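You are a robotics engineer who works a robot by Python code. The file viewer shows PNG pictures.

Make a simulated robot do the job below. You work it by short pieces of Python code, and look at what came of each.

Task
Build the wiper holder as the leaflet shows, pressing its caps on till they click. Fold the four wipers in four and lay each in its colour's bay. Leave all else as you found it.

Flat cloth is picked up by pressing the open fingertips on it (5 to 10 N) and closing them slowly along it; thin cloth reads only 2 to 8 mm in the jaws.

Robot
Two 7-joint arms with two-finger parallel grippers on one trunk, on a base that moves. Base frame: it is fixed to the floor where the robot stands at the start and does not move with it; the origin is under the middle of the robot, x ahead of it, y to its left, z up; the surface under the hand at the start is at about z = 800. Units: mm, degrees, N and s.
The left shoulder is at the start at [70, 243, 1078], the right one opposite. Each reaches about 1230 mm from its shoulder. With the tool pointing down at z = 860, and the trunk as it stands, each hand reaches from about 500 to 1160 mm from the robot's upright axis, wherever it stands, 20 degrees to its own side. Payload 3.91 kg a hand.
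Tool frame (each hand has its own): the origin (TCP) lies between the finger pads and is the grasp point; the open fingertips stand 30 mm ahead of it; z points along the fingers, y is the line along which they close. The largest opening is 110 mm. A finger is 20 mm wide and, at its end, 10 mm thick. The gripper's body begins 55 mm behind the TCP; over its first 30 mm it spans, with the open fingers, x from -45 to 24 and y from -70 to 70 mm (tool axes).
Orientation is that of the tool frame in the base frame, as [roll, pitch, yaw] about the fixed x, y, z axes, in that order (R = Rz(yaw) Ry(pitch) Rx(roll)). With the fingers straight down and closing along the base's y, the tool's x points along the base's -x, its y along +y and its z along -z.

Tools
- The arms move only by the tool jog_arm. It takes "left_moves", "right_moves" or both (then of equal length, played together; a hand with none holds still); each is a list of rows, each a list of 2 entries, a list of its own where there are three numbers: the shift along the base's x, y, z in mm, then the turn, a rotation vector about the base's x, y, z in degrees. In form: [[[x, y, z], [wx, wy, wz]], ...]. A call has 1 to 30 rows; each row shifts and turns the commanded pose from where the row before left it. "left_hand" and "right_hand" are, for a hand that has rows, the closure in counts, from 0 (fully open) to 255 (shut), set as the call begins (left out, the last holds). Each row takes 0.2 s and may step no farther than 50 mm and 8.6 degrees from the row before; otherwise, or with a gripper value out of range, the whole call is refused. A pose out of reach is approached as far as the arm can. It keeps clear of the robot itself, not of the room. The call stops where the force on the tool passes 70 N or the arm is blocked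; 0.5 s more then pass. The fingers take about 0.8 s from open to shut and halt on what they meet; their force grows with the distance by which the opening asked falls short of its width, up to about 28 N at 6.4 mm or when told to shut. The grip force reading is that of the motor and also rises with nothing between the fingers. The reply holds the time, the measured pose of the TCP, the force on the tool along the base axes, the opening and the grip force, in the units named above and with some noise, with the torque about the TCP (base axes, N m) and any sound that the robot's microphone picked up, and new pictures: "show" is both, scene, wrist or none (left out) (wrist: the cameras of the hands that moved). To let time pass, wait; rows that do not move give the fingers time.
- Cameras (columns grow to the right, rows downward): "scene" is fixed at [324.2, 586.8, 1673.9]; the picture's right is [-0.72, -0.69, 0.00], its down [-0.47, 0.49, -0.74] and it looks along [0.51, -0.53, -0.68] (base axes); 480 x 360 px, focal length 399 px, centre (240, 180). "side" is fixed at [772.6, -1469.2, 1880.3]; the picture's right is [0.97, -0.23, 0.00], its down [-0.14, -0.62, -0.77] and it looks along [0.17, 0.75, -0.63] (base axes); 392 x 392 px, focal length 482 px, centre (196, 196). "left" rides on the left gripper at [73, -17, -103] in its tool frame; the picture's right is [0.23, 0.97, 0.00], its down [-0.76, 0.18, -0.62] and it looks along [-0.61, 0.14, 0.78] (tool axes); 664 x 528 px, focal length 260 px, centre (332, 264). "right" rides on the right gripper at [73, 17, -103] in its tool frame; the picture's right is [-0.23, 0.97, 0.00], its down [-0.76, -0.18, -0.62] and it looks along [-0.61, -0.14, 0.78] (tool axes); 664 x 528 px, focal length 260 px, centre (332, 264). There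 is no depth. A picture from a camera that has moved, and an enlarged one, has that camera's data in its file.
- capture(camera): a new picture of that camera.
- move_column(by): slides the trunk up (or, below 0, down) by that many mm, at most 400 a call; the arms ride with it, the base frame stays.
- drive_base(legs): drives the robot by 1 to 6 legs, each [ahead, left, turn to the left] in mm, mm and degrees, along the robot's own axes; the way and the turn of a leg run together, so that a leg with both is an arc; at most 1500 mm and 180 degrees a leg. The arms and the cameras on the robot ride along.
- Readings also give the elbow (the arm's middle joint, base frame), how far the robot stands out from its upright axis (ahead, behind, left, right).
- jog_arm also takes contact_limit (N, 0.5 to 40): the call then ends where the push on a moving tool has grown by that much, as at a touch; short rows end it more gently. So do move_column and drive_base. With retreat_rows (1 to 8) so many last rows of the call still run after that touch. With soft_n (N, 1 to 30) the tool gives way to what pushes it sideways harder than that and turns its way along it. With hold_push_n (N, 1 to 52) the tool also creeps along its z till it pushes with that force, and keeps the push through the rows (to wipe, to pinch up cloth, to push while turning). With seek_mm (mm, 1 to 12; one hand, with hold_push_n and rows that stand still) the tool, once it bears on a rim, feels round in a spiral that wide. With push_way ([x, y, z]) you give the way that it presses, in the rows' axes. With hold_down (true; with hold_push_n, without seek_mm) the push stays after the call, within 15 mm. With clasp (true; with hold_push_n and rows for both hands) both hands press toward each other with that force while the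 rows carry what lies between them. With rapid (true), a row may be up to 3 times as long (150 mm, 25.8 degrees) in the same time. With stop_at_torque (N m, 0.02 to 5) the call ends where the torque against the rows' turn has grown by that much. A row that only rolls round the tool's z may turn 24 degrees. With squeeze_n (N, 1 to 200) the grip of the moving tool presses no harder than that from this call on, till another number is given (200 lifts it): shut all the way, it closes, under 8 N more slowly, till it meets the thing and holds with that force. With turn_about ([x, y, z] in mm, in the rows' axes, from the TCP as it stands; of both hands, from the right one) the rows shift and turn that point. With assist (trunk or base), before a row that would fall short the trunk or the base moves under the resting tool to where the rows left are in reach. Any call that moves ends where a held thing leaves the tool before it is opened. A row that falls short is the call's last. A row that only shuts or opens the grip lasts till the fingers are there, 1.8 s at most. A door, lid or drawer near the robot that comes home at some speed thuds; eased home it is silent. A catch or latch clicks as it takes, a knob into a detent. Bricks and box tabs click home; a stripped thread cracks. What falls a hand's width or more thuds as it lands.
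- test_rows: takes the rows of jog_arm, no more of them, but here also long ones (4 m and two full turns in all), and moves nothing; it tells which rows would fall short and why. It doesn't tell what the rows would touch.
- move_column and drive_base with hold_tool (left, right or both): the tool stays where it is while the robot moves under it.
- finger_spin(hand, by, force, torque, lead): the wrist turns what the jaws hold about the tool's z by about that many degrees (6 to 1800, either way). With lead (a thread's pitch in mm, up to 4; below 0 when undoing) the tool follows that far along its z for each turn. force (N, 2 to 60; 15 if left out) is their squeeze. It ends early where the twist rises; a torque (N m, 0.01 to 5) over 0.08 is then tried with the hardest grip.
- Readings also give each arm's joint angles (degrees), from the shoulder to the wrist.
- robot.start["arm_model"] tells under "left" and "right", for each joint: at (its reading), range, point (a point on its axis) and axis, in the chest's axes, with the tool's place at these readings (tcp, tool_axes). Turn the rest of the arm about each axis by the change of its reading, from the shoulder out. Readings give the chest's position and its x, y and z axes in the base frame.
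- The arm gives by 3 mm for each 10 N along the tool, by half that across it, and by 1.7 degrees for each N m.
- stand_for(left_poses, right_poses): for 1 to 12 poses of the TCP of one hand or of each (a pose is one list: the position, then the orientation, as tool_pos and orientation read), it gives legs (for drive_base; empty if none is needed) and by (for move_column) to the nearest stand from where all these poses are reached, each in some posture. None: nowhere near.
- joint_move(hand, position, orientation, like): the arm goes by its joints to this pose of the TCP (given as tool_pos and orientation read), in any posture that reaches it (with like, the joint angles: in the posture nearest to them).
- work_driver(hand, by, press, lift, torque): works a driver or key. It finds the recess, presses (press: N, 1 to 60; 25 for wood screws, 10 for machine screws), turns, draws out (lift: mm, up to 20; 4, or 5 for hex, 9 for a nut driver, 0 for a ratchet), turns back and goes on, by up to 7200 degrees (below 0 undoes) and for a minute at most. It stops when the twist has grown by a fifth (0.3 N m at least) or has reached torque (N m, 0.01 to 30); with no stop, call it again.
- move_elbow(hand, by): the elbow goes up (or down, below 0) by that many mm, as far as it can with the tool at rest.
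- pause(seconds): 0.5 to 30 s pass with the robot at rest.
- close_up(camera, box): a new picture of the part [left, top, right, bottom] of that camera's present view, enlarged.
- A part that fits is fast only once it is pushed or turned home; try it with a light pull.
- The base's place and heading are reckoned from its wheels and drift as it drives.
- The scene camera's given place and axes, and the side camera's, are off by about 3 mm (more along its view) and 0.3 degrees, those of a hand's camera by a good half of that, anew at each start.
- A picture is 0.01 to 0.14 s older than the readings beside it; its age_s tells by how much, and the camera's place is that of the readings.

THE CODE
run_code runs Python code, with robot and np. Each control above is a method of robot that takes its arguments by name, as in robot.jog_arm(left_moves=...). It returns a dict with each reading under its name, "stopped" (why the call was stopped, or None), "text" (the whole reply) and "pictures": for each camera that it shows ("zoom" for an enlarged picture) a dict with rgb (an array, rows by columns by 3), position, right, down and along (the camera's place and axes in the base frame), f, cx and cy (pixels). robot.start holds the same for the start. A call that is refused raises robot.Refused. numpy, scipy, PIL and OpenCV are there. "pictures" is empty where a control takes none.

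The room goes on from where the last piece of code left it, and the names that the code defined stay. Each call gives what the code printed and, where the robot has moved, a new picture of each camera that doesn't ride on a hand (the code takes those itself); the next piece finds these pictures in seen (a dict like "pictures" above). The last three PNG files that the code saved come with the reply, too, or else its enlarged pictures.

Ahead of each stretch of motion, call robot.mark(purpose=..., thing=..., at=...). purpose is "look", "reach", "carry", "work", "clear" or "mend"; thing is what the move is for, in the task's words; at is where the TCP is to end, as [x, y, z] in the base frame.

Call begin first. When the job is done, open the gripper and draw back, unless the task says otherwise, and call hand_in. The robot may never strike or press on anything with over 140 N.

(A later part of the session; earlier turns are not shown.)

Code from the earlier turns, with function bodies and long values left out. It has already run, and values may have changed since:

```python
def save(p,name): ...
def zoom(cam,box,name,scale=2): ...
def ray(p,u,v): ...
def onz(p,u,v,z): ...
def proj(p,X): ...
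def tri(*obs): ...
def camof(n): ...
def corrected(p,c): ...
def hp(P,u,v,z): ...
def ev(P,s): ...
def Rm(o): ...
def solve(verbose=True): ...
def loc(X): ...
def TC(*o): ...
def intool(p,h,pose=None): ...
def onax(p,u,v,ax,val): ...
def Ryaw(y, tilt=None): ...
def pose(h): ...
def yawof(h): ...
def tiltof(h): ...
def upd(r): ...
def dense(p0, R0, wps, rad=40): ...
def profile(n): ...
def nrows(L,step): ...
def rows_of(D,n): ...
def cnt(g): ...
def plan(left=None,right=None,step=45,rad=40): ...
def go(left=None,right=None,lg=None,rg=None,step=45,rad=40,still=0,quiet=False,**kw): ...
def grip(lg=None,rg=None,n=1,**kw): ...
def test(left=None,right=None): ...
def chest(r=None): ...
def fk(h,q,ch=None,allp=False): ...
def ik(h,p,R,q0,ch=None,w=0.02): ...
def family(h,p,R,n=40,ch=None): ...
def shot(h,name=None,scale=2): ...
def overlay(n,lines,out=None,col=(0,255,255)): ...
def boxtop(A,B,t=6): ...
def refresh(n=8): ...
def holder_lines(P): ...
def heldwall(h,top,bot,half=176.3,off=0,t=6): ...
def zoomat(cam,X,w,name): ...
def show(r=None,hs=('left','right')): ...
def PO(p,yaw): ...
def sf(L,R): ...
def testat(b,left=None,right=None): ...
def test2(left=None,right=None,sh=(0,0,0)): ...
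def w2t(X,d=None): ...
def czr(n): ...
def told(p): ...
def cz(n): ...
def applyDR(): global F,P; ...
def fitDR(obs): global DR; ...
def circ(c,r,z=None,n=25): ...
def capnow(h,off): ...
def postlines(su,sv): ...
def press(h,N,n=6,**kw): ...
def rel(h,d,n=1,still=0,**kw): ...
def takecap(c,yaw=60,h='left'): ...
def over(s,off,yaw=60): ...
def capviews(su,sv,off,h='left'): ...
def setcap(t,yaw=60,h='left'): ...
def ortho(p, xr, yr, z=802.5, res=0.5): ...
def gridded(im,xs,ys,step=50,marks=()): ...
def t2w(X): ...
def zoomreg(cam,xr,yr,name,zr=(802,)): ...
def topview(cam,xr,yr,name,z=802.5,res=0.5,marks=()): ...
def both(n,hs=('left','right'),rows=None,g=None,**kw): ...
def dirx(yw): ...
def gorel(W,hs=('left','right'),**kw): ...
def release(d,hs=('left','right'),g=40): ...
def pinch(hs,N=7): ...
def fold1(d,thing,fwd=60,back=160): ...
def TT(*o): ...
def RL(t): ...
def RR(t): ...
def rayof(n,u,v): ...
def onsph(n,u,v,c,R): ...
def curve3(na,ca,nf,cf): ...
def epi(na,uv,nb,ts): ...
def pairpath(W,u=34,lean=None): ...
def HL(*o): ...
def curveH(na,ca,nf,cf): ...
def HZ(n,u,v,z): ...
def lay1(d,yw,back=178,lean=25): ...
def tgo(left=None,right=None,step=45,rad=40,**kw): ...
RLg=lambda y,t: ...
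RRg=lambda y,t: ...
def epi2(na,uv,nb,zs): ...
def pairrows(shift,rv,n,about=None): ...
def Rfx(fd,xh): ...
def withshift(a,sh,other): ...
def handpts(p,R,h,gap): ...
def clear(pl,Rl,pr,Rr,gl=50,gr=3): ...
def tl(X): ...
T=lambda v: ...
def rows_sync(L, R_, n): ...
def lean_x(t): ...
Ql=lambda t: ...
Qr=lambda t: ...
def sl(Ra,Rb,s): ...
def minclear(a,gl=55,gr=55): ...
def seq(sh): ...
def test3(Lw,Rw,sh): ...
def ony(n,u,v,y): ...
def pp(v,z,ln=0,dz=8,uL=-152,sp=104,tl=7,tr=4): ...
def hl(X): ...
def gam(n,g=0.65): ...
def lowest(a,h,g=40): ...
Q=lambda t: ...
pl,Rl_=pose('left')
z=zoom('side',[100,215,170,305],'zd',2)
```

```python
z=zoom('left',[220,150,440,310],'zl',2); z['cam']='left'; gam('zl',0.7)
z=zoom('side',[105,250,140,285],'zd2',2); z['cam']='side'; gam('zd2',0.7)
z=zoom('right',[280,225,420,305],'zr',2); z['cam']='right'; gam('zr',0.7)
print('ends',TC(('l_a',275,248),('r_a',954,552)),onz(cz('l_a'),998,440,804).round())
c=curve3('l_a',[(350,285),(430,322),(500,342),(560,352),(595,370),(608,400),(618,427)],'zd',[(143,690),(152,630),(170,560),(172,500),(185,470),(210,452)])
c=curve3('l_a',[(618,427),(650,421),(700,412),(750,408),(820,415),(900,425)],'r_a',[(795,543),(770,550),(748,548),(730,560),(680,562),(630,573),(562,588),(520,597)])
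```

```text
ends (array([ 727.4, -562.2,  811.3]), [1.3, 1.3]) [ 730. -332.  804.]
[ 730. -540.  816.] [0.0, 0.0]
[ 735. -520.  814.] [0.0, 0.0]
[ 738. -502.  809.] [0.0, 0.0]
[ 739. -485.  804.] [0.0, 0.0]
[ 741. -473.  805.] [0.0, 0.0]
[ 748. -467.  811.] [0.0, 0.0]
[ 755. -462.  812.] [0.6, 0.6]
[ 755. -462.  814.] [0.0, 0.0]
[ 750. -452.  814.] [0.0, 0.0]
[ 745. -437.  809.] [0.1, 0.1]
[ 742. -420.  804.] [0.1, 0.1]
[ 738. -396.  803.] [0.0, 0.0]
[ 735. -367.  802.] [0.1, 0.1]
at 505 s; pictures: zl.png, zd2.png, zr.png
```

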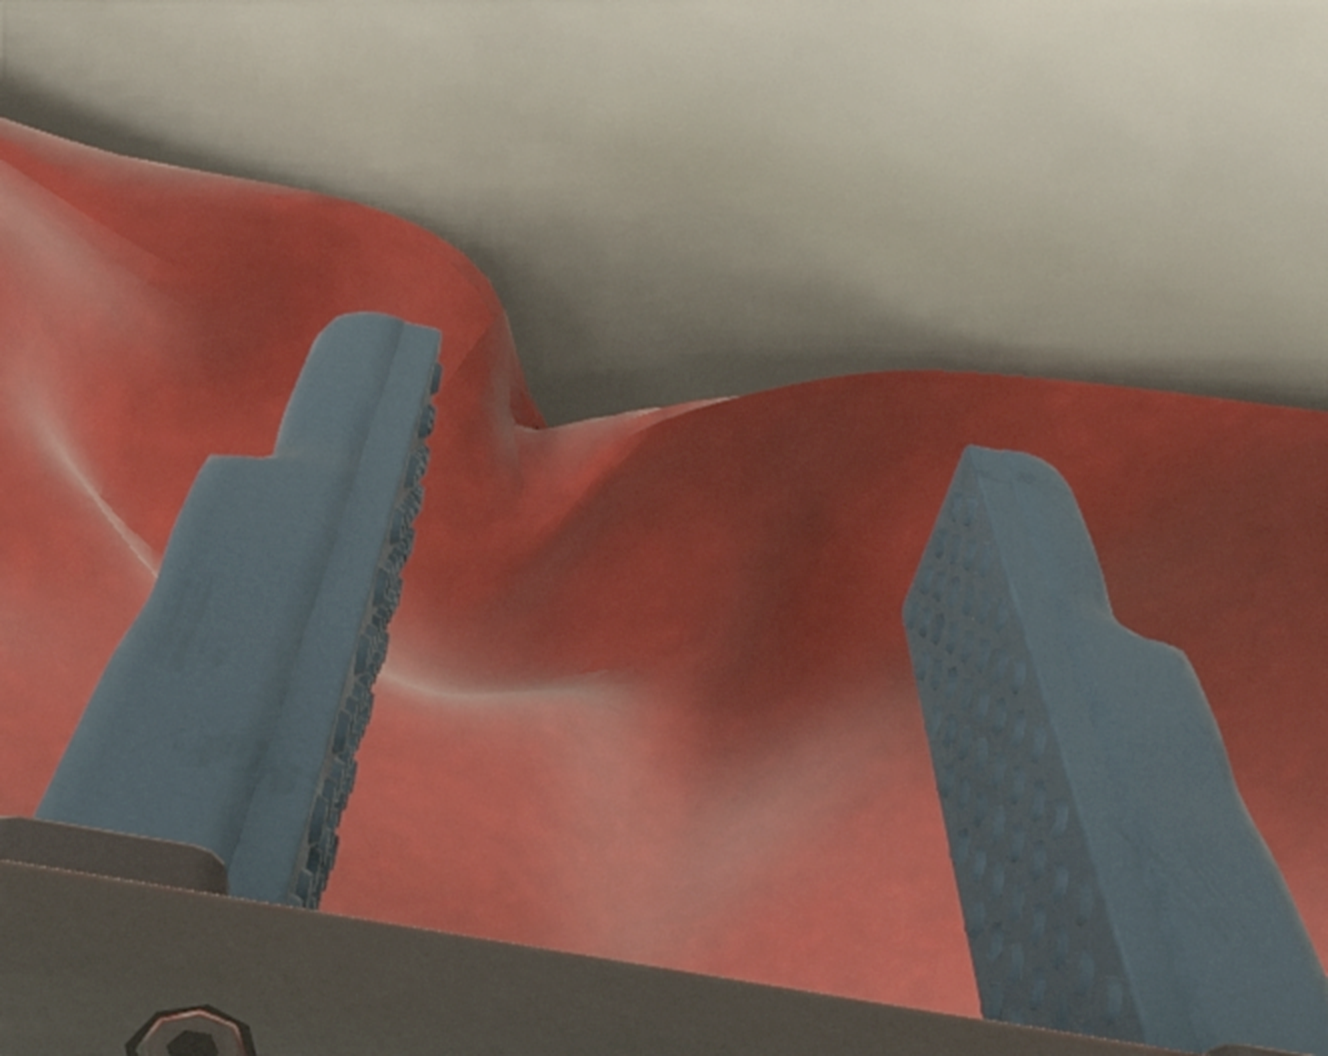

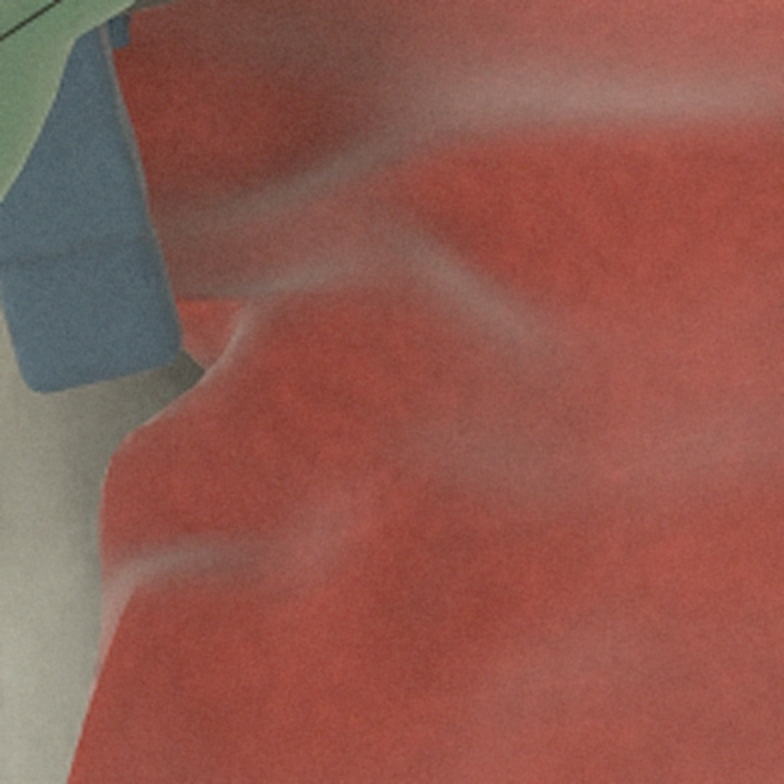

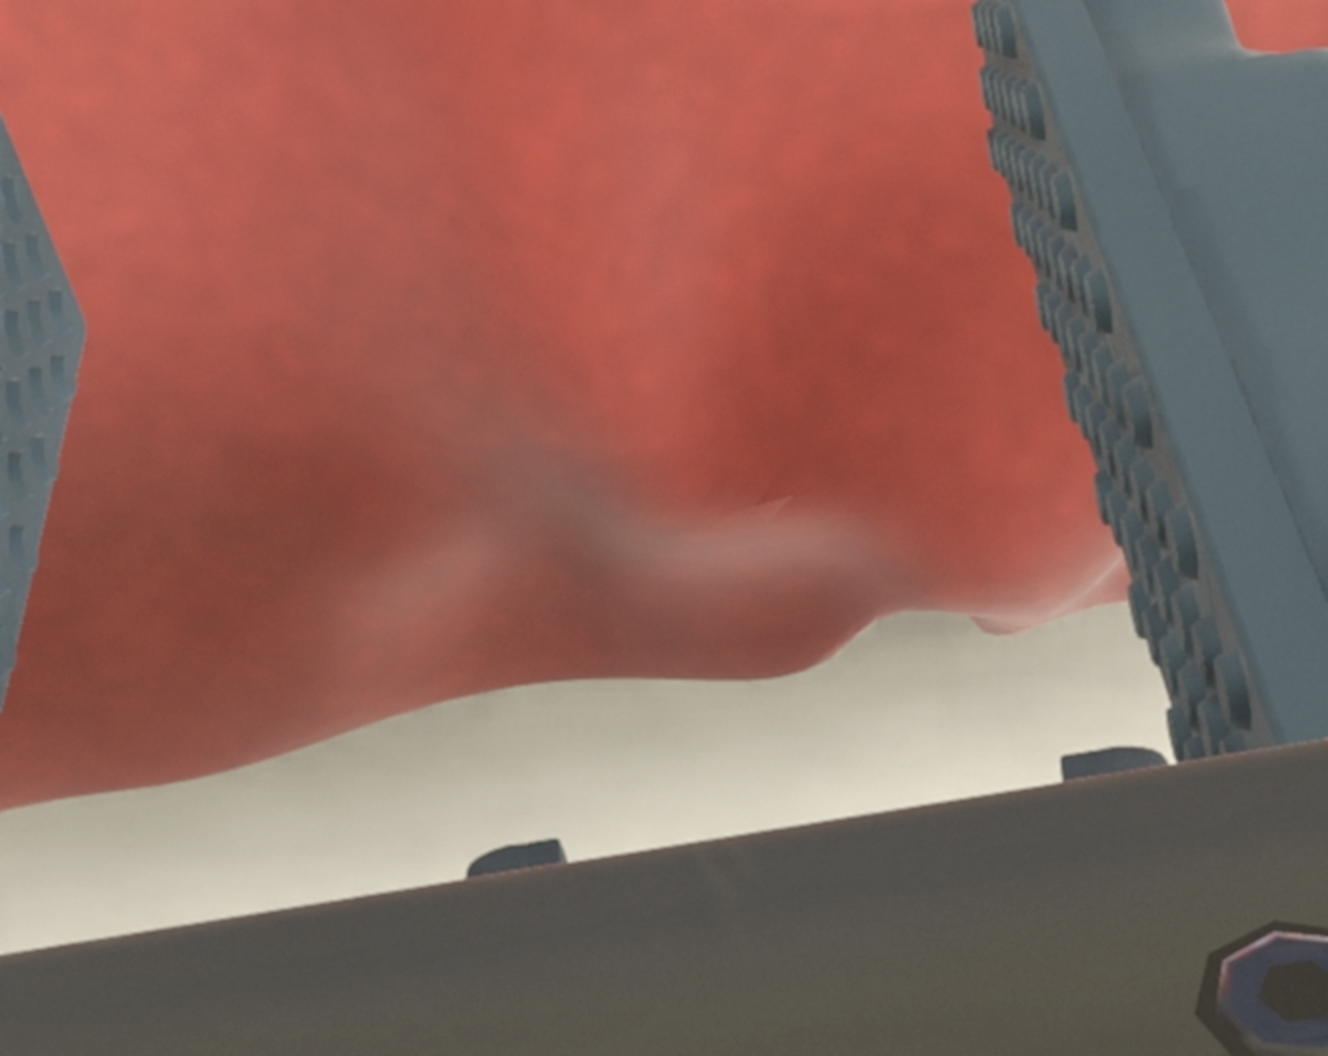

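```python
robot.mark(purpose='mend',thing='red wiper',at=[750,-449,832])
r=tgo(left=[(np.array([750,-448.5,852.]),RLg(1.8,4),4),(np.array([750.3,-448.5,838.]),RLg(1.8,4))],step=12,lg=51)
r=both(4,('left',),rows=[[[0,0,-4],[0,0,0]]],hold_push_n=7.5)
a=shot('right','r_a',2); b=shot('left','l_a',2)
```

```text
left [ 750.7 -448.   837.9] yaw 1.90 tilt [0.12, -3.7] F [0.3, 0.4, 0.5] M [-0.03, 0.05, -0.01] gap 51.2 gf 0.0 q [104, -1, -108, 102, -84, 71, -78] elb [762.0, 28.0, 1199.0]
  clock 506.4 stopped None []
left [ 750.9 -448.3  831.8] yaw 1.80 tilt [0.02, -3.7] F [-0.8, 1.3, 7.6] M [-0.02, 0.11, -0.02] gap 51.2 gf 0.1 q [103, -1, -108, 101, -84, 70, -78] elb [763.0, 27.0, 1194.0]
  clock 507.6 stopped None ['left_mean force: [-0.24, 1.14, 5.93]', 'right_mean force: [0.4, 0.45, 0.17]']
at 508 s; pictures: scene, side, r_a.png, l_a.png
```

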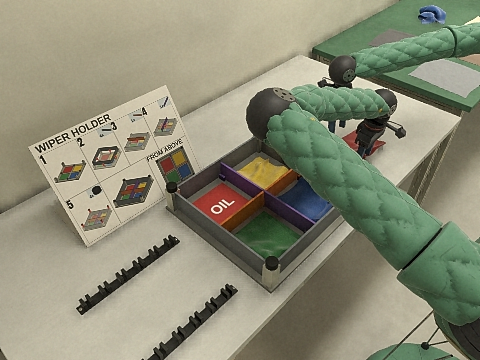

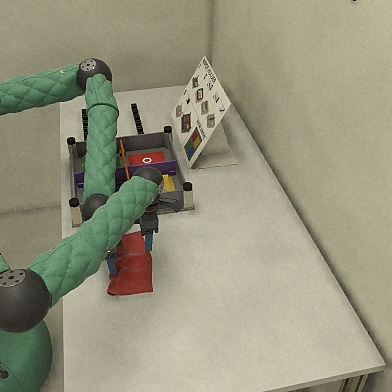

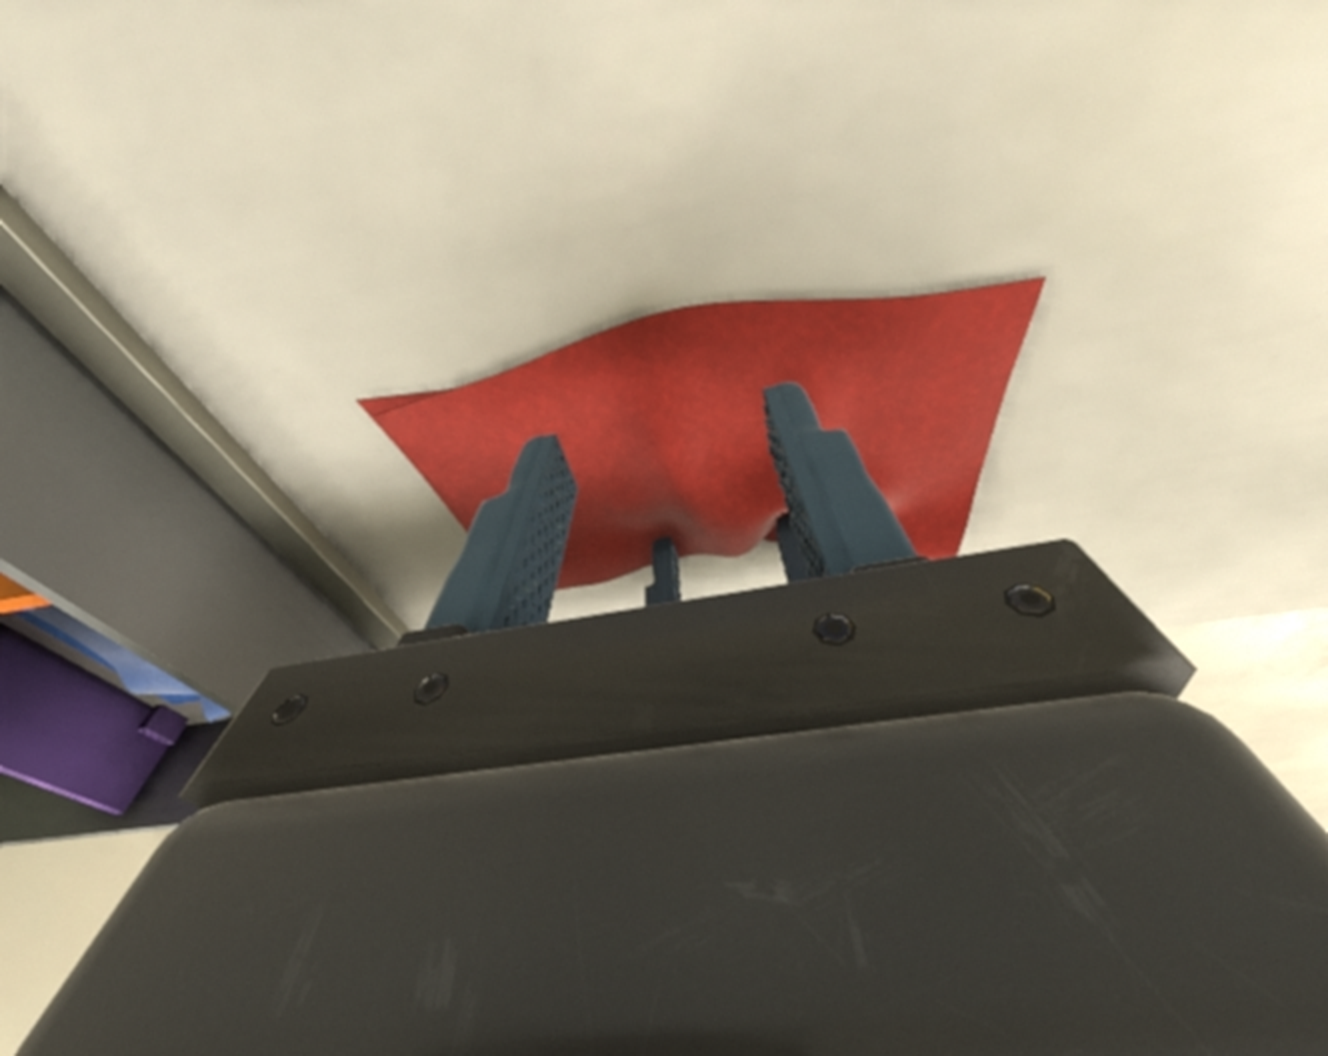

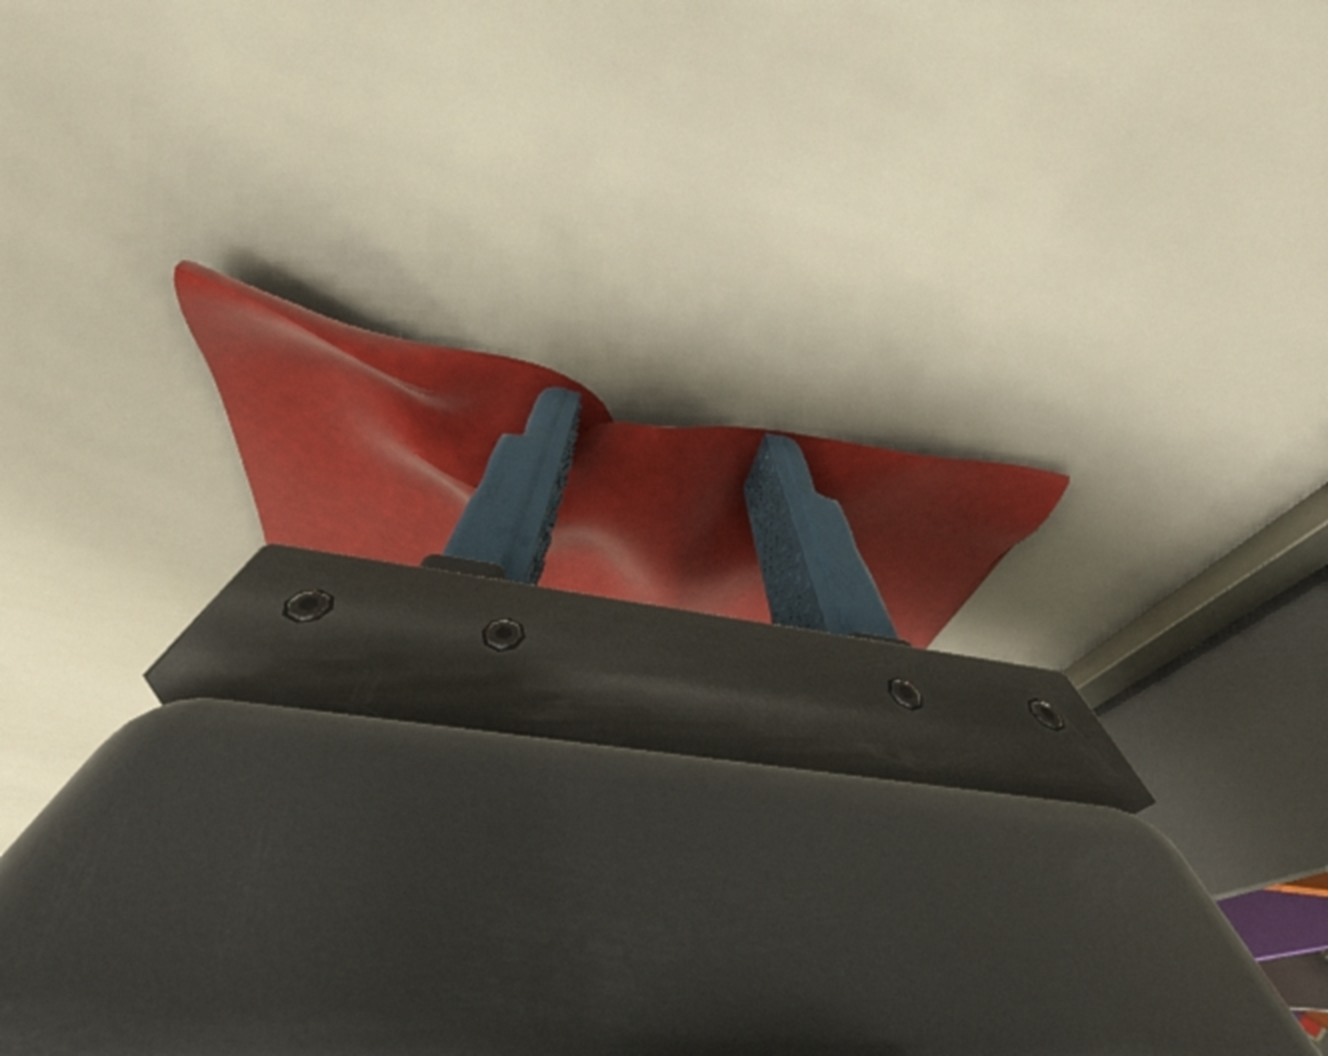

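```python
r=both(3,('left',),g=0,hold_push_n=7.5,squeeze_n=20)
a=shot('right','r_a',2); b=shot('left','l_a',2)
z=zoom('side',[100,215,170,305],'zd',2); z['cam']='side'
```

```text
left [ 750.6 -448.2  831.9] yaw 1.80 tilt [-0.08, -3.9] F [0.3, 0.3, 7.2] M [-0.02, 0.03, 0.0] gap 3.6 gf 17.6 q [103, -1, -108, 102, -85, 70, -78] elb [763.0, 27.0, 1194.0]
  clock 510.3 stopped None ['left_mean force: [0.11, 0.7, 7.68]', 'right_mean force: [0.38, 0.45, 0.27]']
at 510 s; pictures: scene, side, r_a.png, l_a.png, zd.png
```

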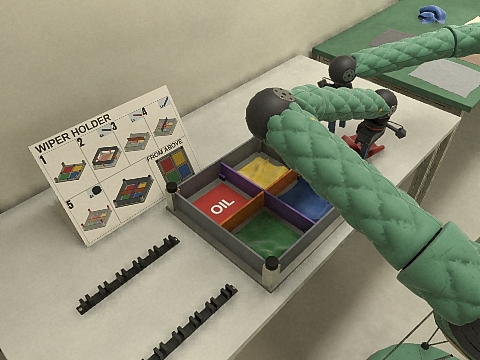

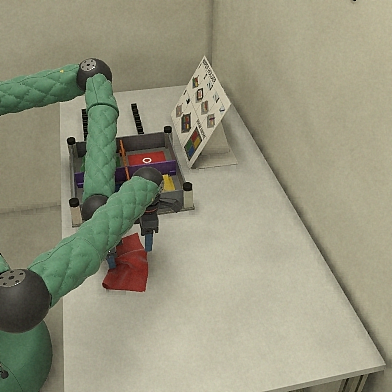

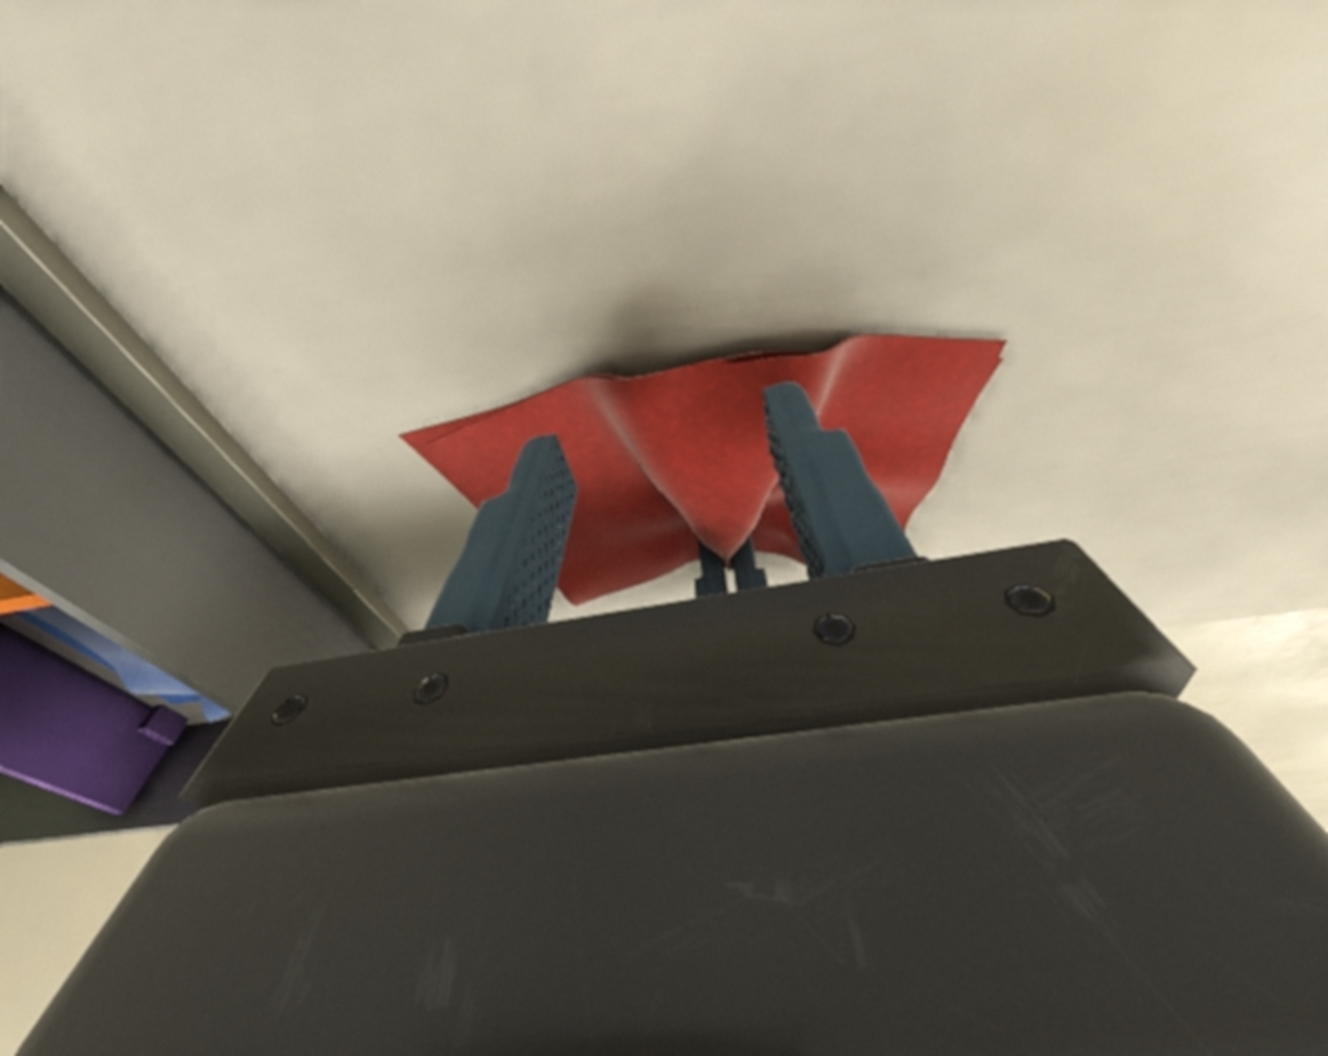

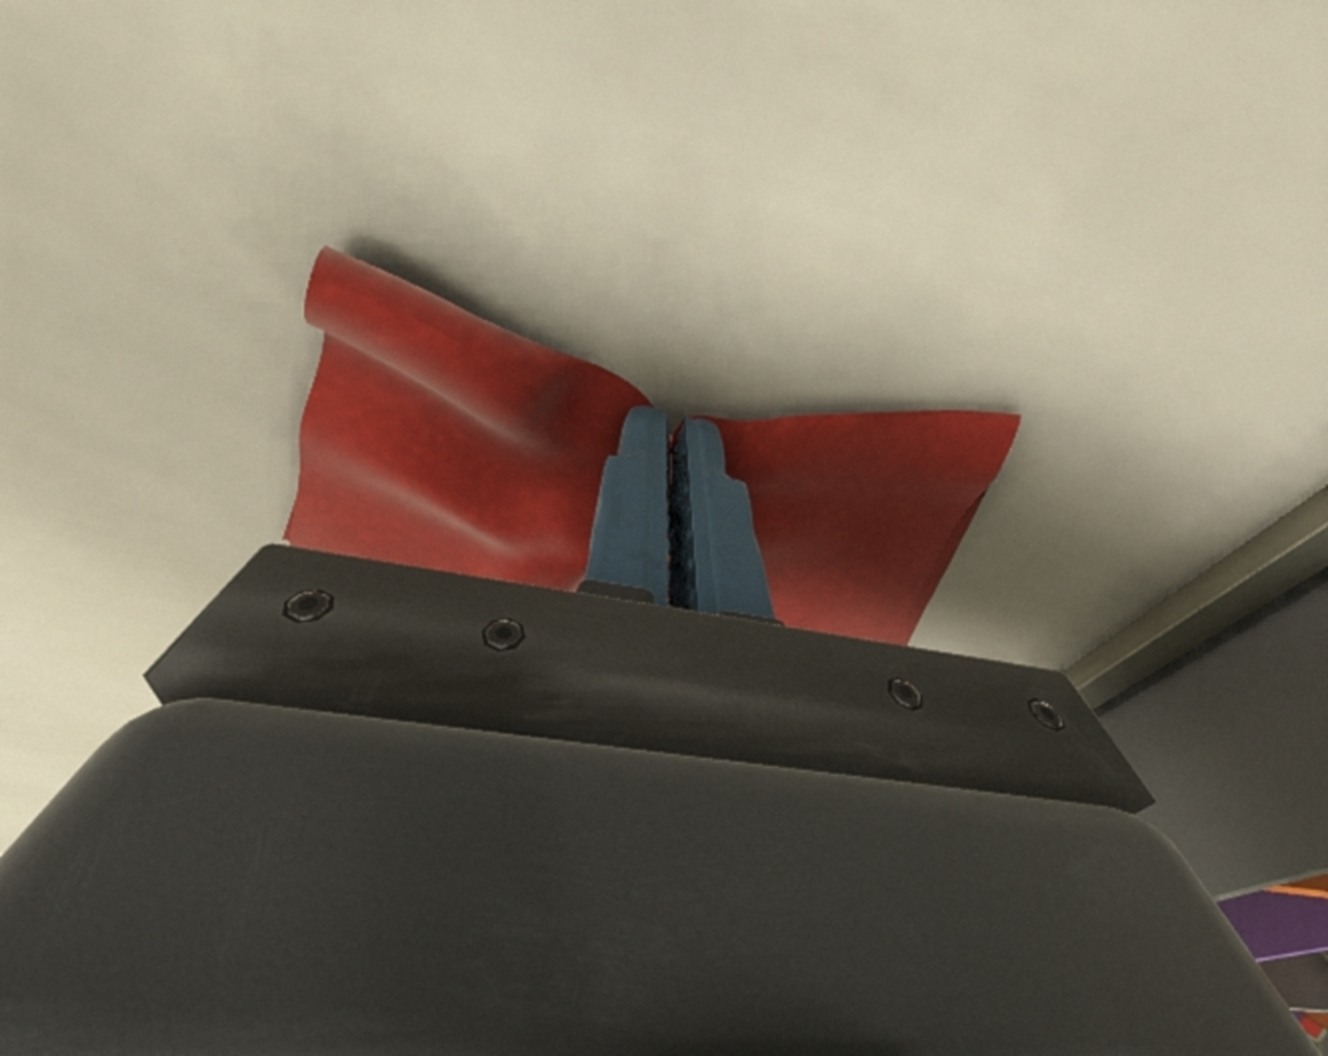

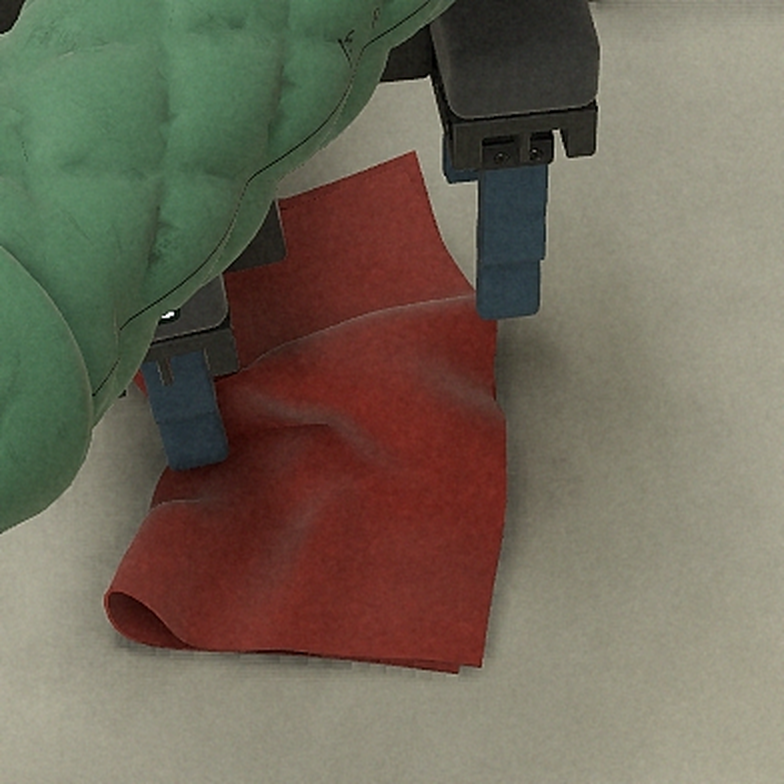

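```python
pl,Rl_=pose('left')
robot.mark(purpose='work',thing='red wiper',at=[746,-448,866])
L=[(pl+[-6,0,34],RLg(1.8,10))]; R_=[(np.array([858,-446,880.]),RRg(1.8,5))]
print(minclear(plan(L,R_,12),4,58))
r=tgo(L,R_,step=12,still=1)
a=shot('right','r_a',2); b=shot('left','l_a',2)
z=zoom('side',[100,215,170,305],'zd',2); z['cam']='side'
```

```text
[36, 39, 40, 40, 40]
left [ 744.3 -448.   863.1] yaw 1.80 tilt [0.61, -9.84] F [0.5, 0.5, 0.2] M [-0.03, 0.08, -0.01] gap 3.6 gf 17.8 q [107, -2, -108, 104, -88, 72, -74] elb [754.0, 22.0, 1230.0]
right [ 858.2 -445.9  879.9] yaw -178.20 tilt [-0.05, 4.89] F [0.2, 0.3, 0.4] M [-0.04, 0.02, 0.01] gap 57.4 gf 0.1 q [104, 55, -108, 114, 98, -83, -125] elb [566.0, -836.0, 1154.0]
  clock 511.9 stopped None []
at 512 s; pictures: scene, side, r_a.png, l_a.png, zd.png
```

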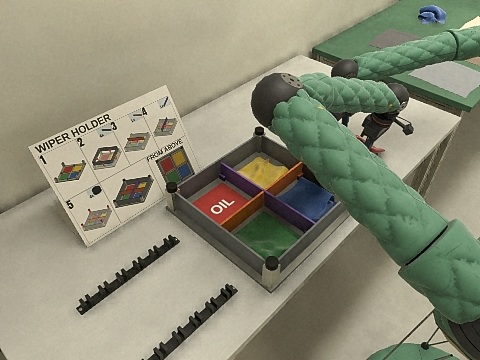

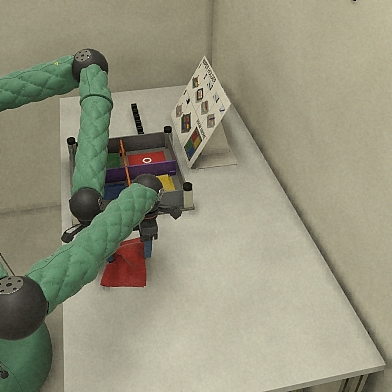

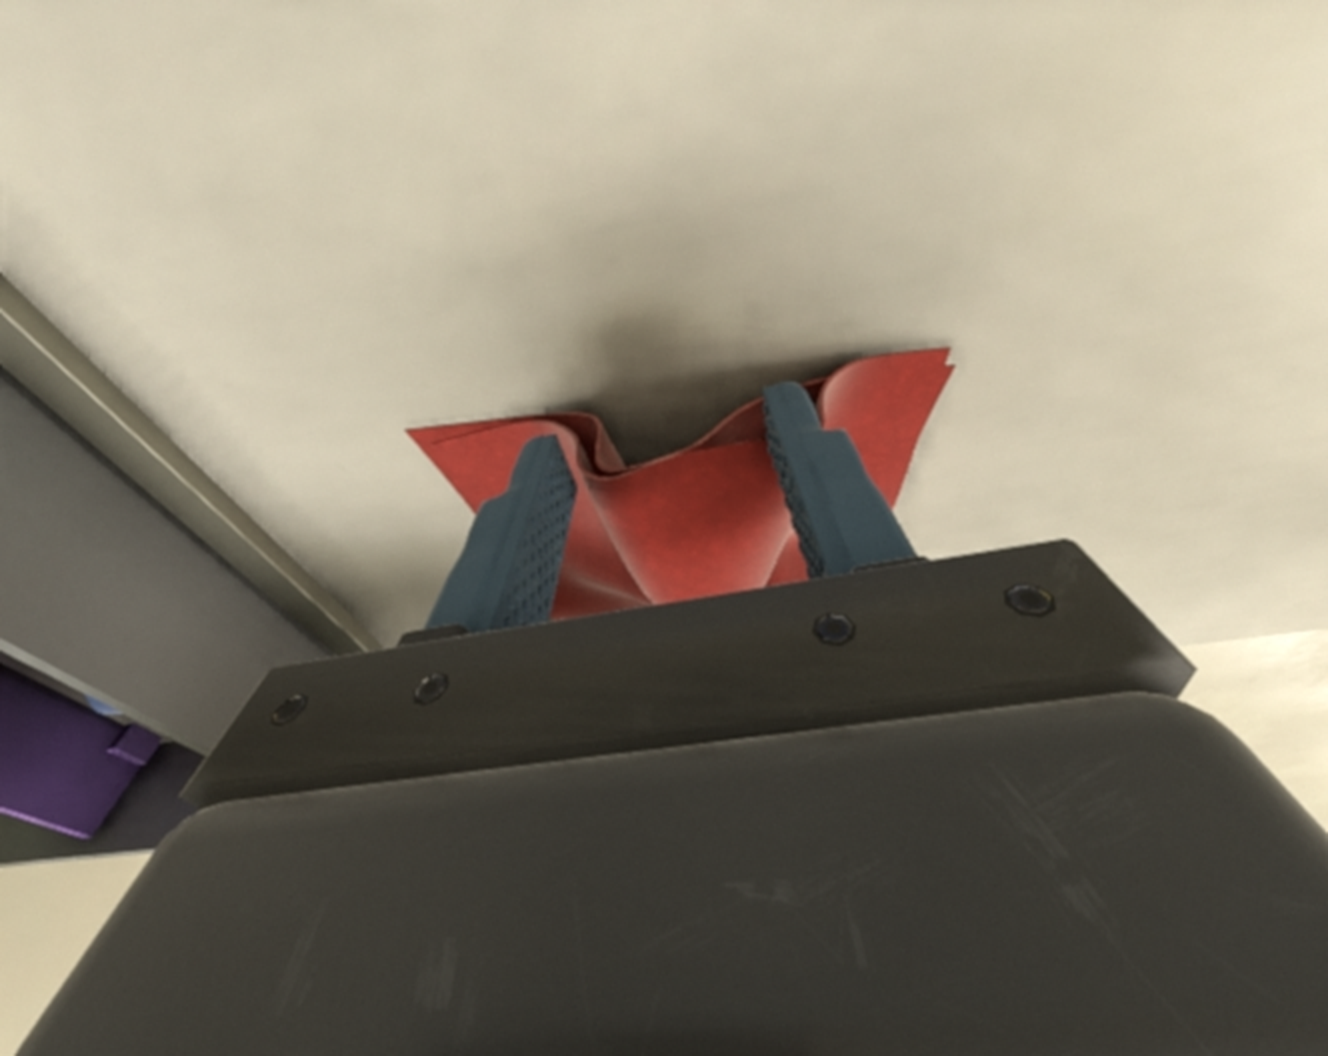

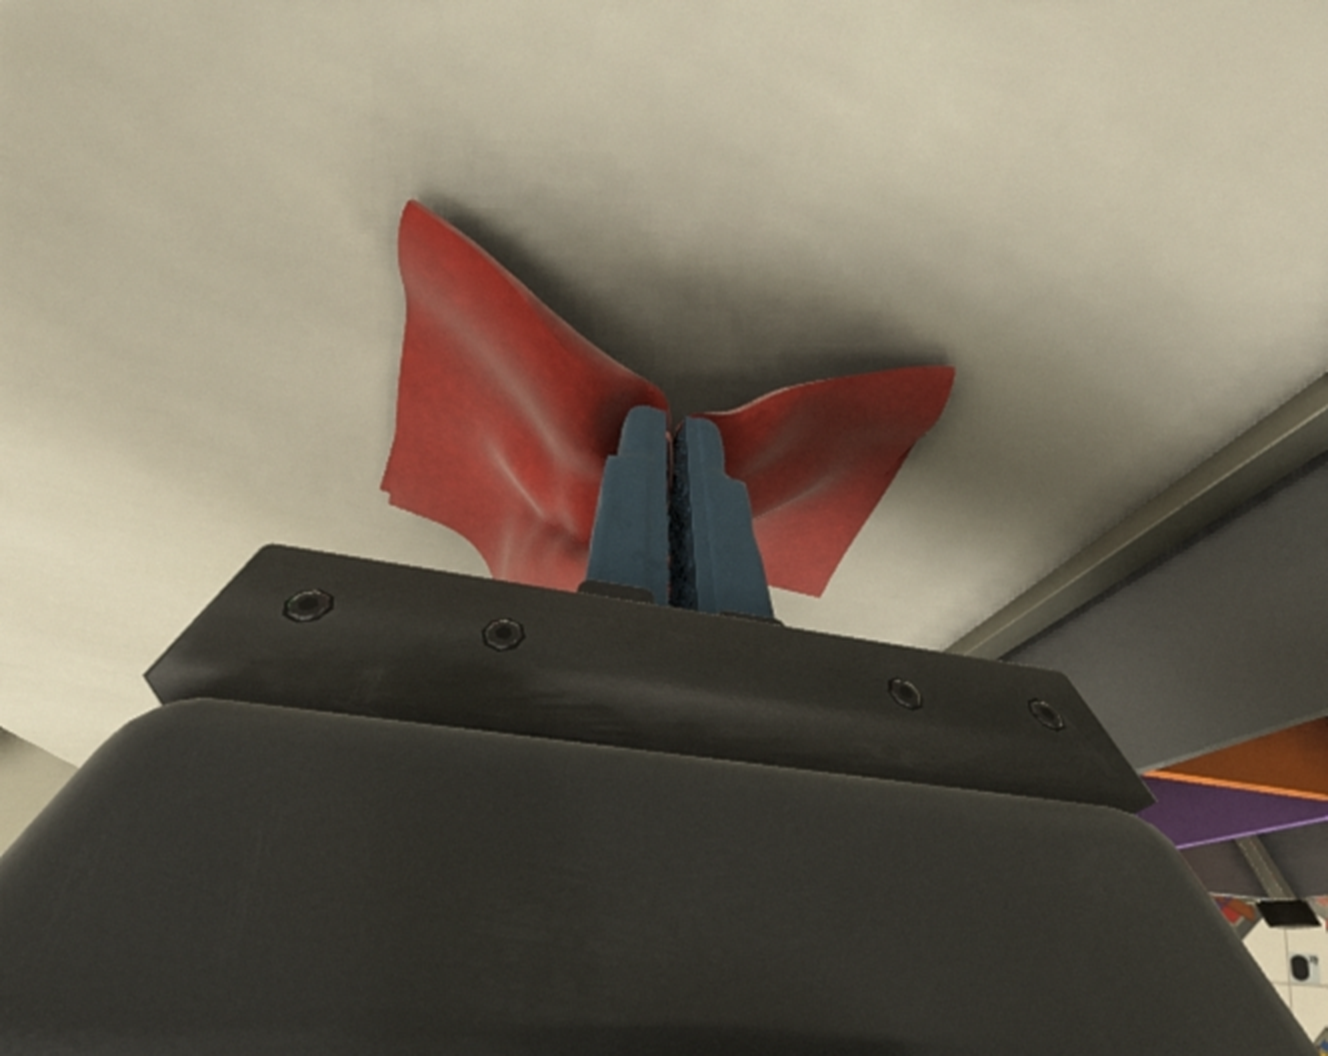

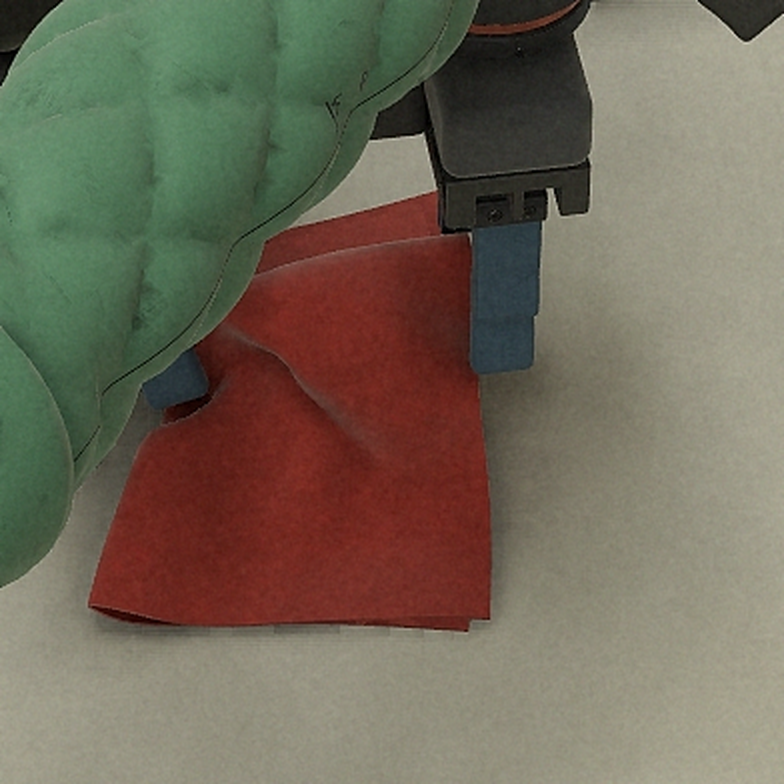

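```python
z=zoom('right',[190,150,490,270],'zr',2); z['cam']='right'; gam('zr',0.75)
print('top-',TC(('r_a',955,365),('l_a',389,503)),TC(('r_a',955,365),('zd',491,619)))
print('bot-',TC(('r_a',949,347),('l_a',381,488)),TC(('r_a',949,347),('zd',491,619)),TC(('r_a',955,365),('zd',468,631)))
print('bot+',onz(cz('r_a'),405,430,802),'top+',onz(cz('r_a'),432,444,804))
```

```text
top- (array([ 835.8, -547.2,  805.3]), [1.9, 1.9]) (array([ 837. , -549.7,  805.5]), [1.6, 1.6])
bot- (array([ 837.1, -551.4,  795.8]), [0.6, 0.6]) (array([ 839.4, -547.8,  801.4]), [1.0, 1.0]) (array([ 831.5, -551.2,  801.2]), [1.2, 1.2])
bot+ [ 849.6 -344.9  802. ] top+ [ 842.6 -353.1  804. ]
at 512 s; pictures: zr.png
```

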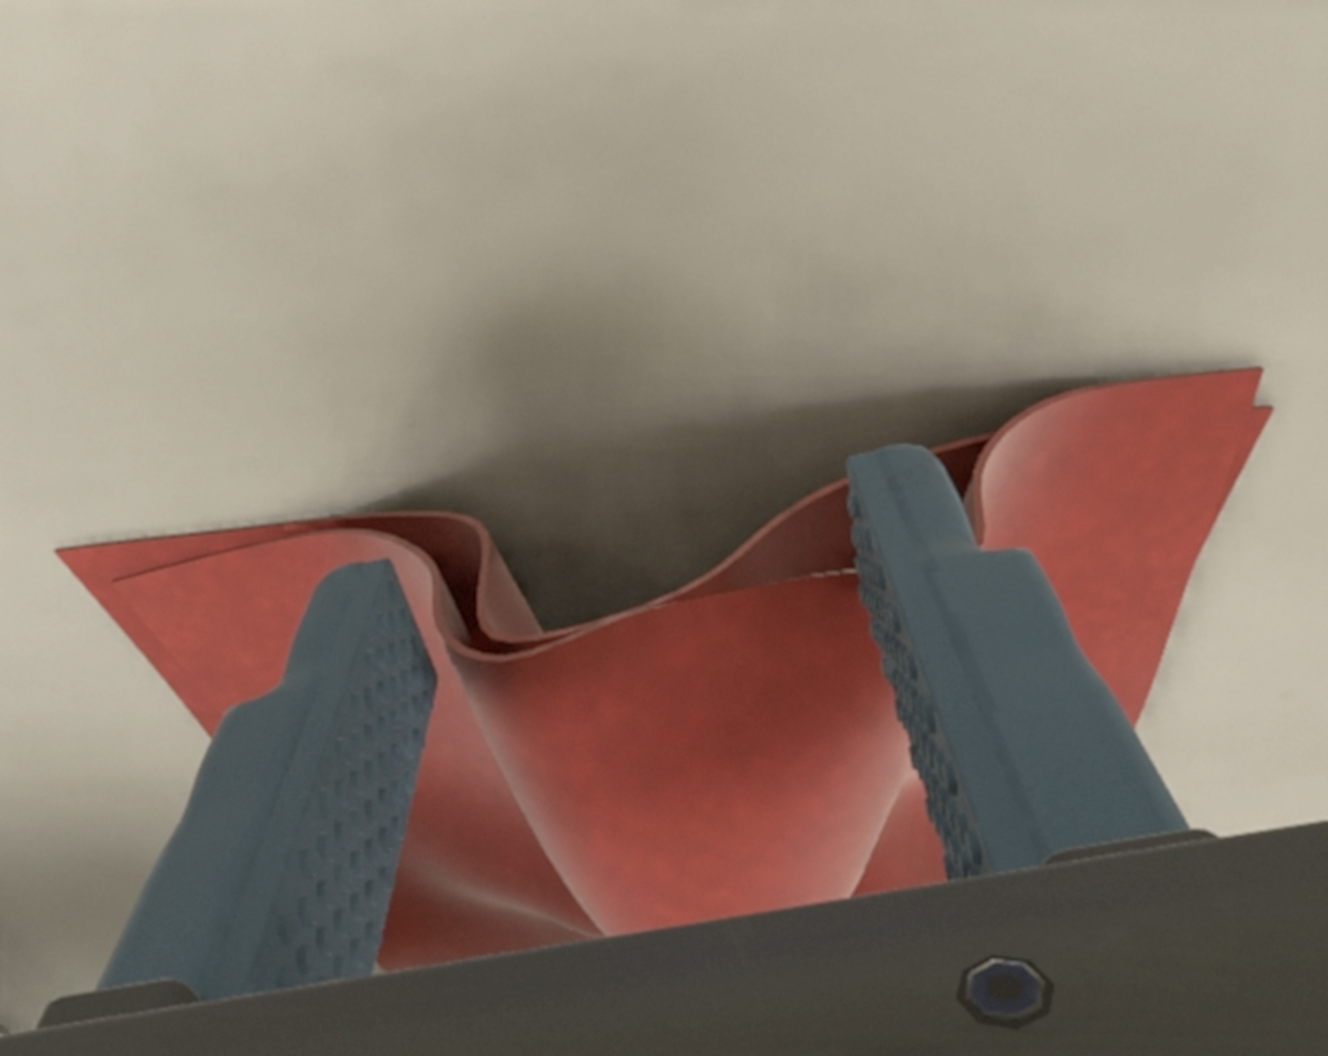

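```python
top=[(112,582),(200,552),(290,533),(360,533),(420,560),(438,600),(450,645),(490,660),(560,648),(650,608),(750,585),(855,570),(930,562),(970,545),(978,490),(1000,440),(1050,402),(1120,385),(1263,368)]
bot=[(55,550),(200,533),(330,518),(420,513),(475,522),(487,560),(478,610),(500,637),(560,636),(640,608),(720,565),(790,512),(850,482),(940,450),(1000,435),(1120,415),(1272,408)]
tcp=np.zeros(3)
c=curve3('zr',top[6:],'zd',[(491,619),(491,560),(489,500),(484,440),(480,380),(474,310),(468,237)])
def onx(n,u,v,x):
    o,d=rayof(n,u,v); return o+d*(x-o[0])/d[0]
for nm,cv,xs in(('top',top,[843,847,851,853,853,852,851,851,851,850,849,847,845,844,843,842,841,840,839]),('bot',bot,[850,851,853,854,854,853,852,851,850,849,848,846,845,843,841,837,832])):
    Xs=np.array([onx('zr',u,v,x) for (u,v),x in zip(cv,xs)]); s=np.r_[0,np.cumsum(np.linalg.norm(np.diff(Xs,axis=0),axis=1))]
    print(nm); print(np.c_[Xs,s].round())
```

```text
[ 851. -422.  853.] [0.1, 0.1]
[ 851. -428.  858.] [0.0, 0.0]
[ 850. -437.  856.] [0.1, 0.1]
[ 849. -449.  850.] [0.0, 0.0]
[ 848. -463.  847.] [0.0, 0.0]
[ 847. -477.  847.] [0.1, 0.1]
[ 846. -487.  847.] [0.0, 0.0]
[ 846. -493.  844.] [0.0, 0.0]
[ 845. -497.  830.] [0.0, 0.0]
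[ 845. -504.  816.] [0.0, 0.0]
[ 843. -514.  805.] [0.0, 0.0]
[ 841. -527.  800.] [0.0, 0.0]
[ 839. -548.  802.] [0.9, 0.9]
top
[[ 843. -353.  805.    0.]
 [ 847. -372.  808.   20.]
 [ 851. -392.  814.   41.]
 [ 853. -405.  822.   57.]
 [ 853. -416.  833.   72.]
 [ 852. -420.  843.   83.]
 [ 851. -422.  853.   93.]
 [ 851. -428.  858.  100.]
 [ 851. -437.  858.  110.]
 [ 850. -449.  851.  123.]
 [ 849. -463.  848.  137.]
 [ 847. -477.  846.  152.]
 [ 845. -487.  845.  162.]
 [ 844. -494.  841.  170.]
 [ 843. -498.  826.  185.]
 [ 842. -505.  812.  201.]
 [ 841. -516.  801.  216.]
 [ 840. -528.  798.  229.]
 [ 839. -550.  800.  251.]]
bot
[[ 850. -345.  803.    0.]
 [ 851. -374.  809.   30.]
 [ 853. -399.  816.   56.]
 [ 854. -415.  821.   73.]
 [ 854. -424.  827.   84.]
 [ 853. -427.  837.   93.]
 [ 852. -426.  847.  104.]
 [ 851. -429.  853.  110.]
 [ 850. -437.  854.  119.]
 [ 849. -448.  849.  130.]
 [ 848. -459.  841.  144.]
 [ 846. -470.  827.  162.]
 [ 845. -480.  821.  174.]
 [ 843. -495.  813.  191.]
 [ 841. -506.  808.  203.]
 [ 837. -527.  802.  225.]
 [ 832. -552.  801.  250.]]
at 512 s; pictures: none, as the robot has not moved
```

```python
robot.mark(purpose='mend',thing='red wiper',at=[752,-448,835])
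r=tgo(left=[(np.array([751,-448,835.]),RLg(1.8,3))],step=12,still=1)
a=shot('right','r_a',2)
z=zoom('right',[180,140,520,290],'zr',2); z['cam']='right'; gam('zr',0.75)
z=zoom('side',[100,215,170,305],'zd',2); z['cam']='side'
```

```text
left [ 751.1 -447.9  834.7] yaw 1.90 tilt [-0.0, -2.9] F [0.2, 0.5, 0.9] M [-0.04, 0.02, 0.0] gap 3.6 gf 17.4 q [103, -1, -107, 101, -84, 71, -78] elb [764.0, 30.0, 1191.0]
  clock 513.3 stopped None []
at 514 s; pictures: scene, side, r_a.png, zr.png, zd.png
```

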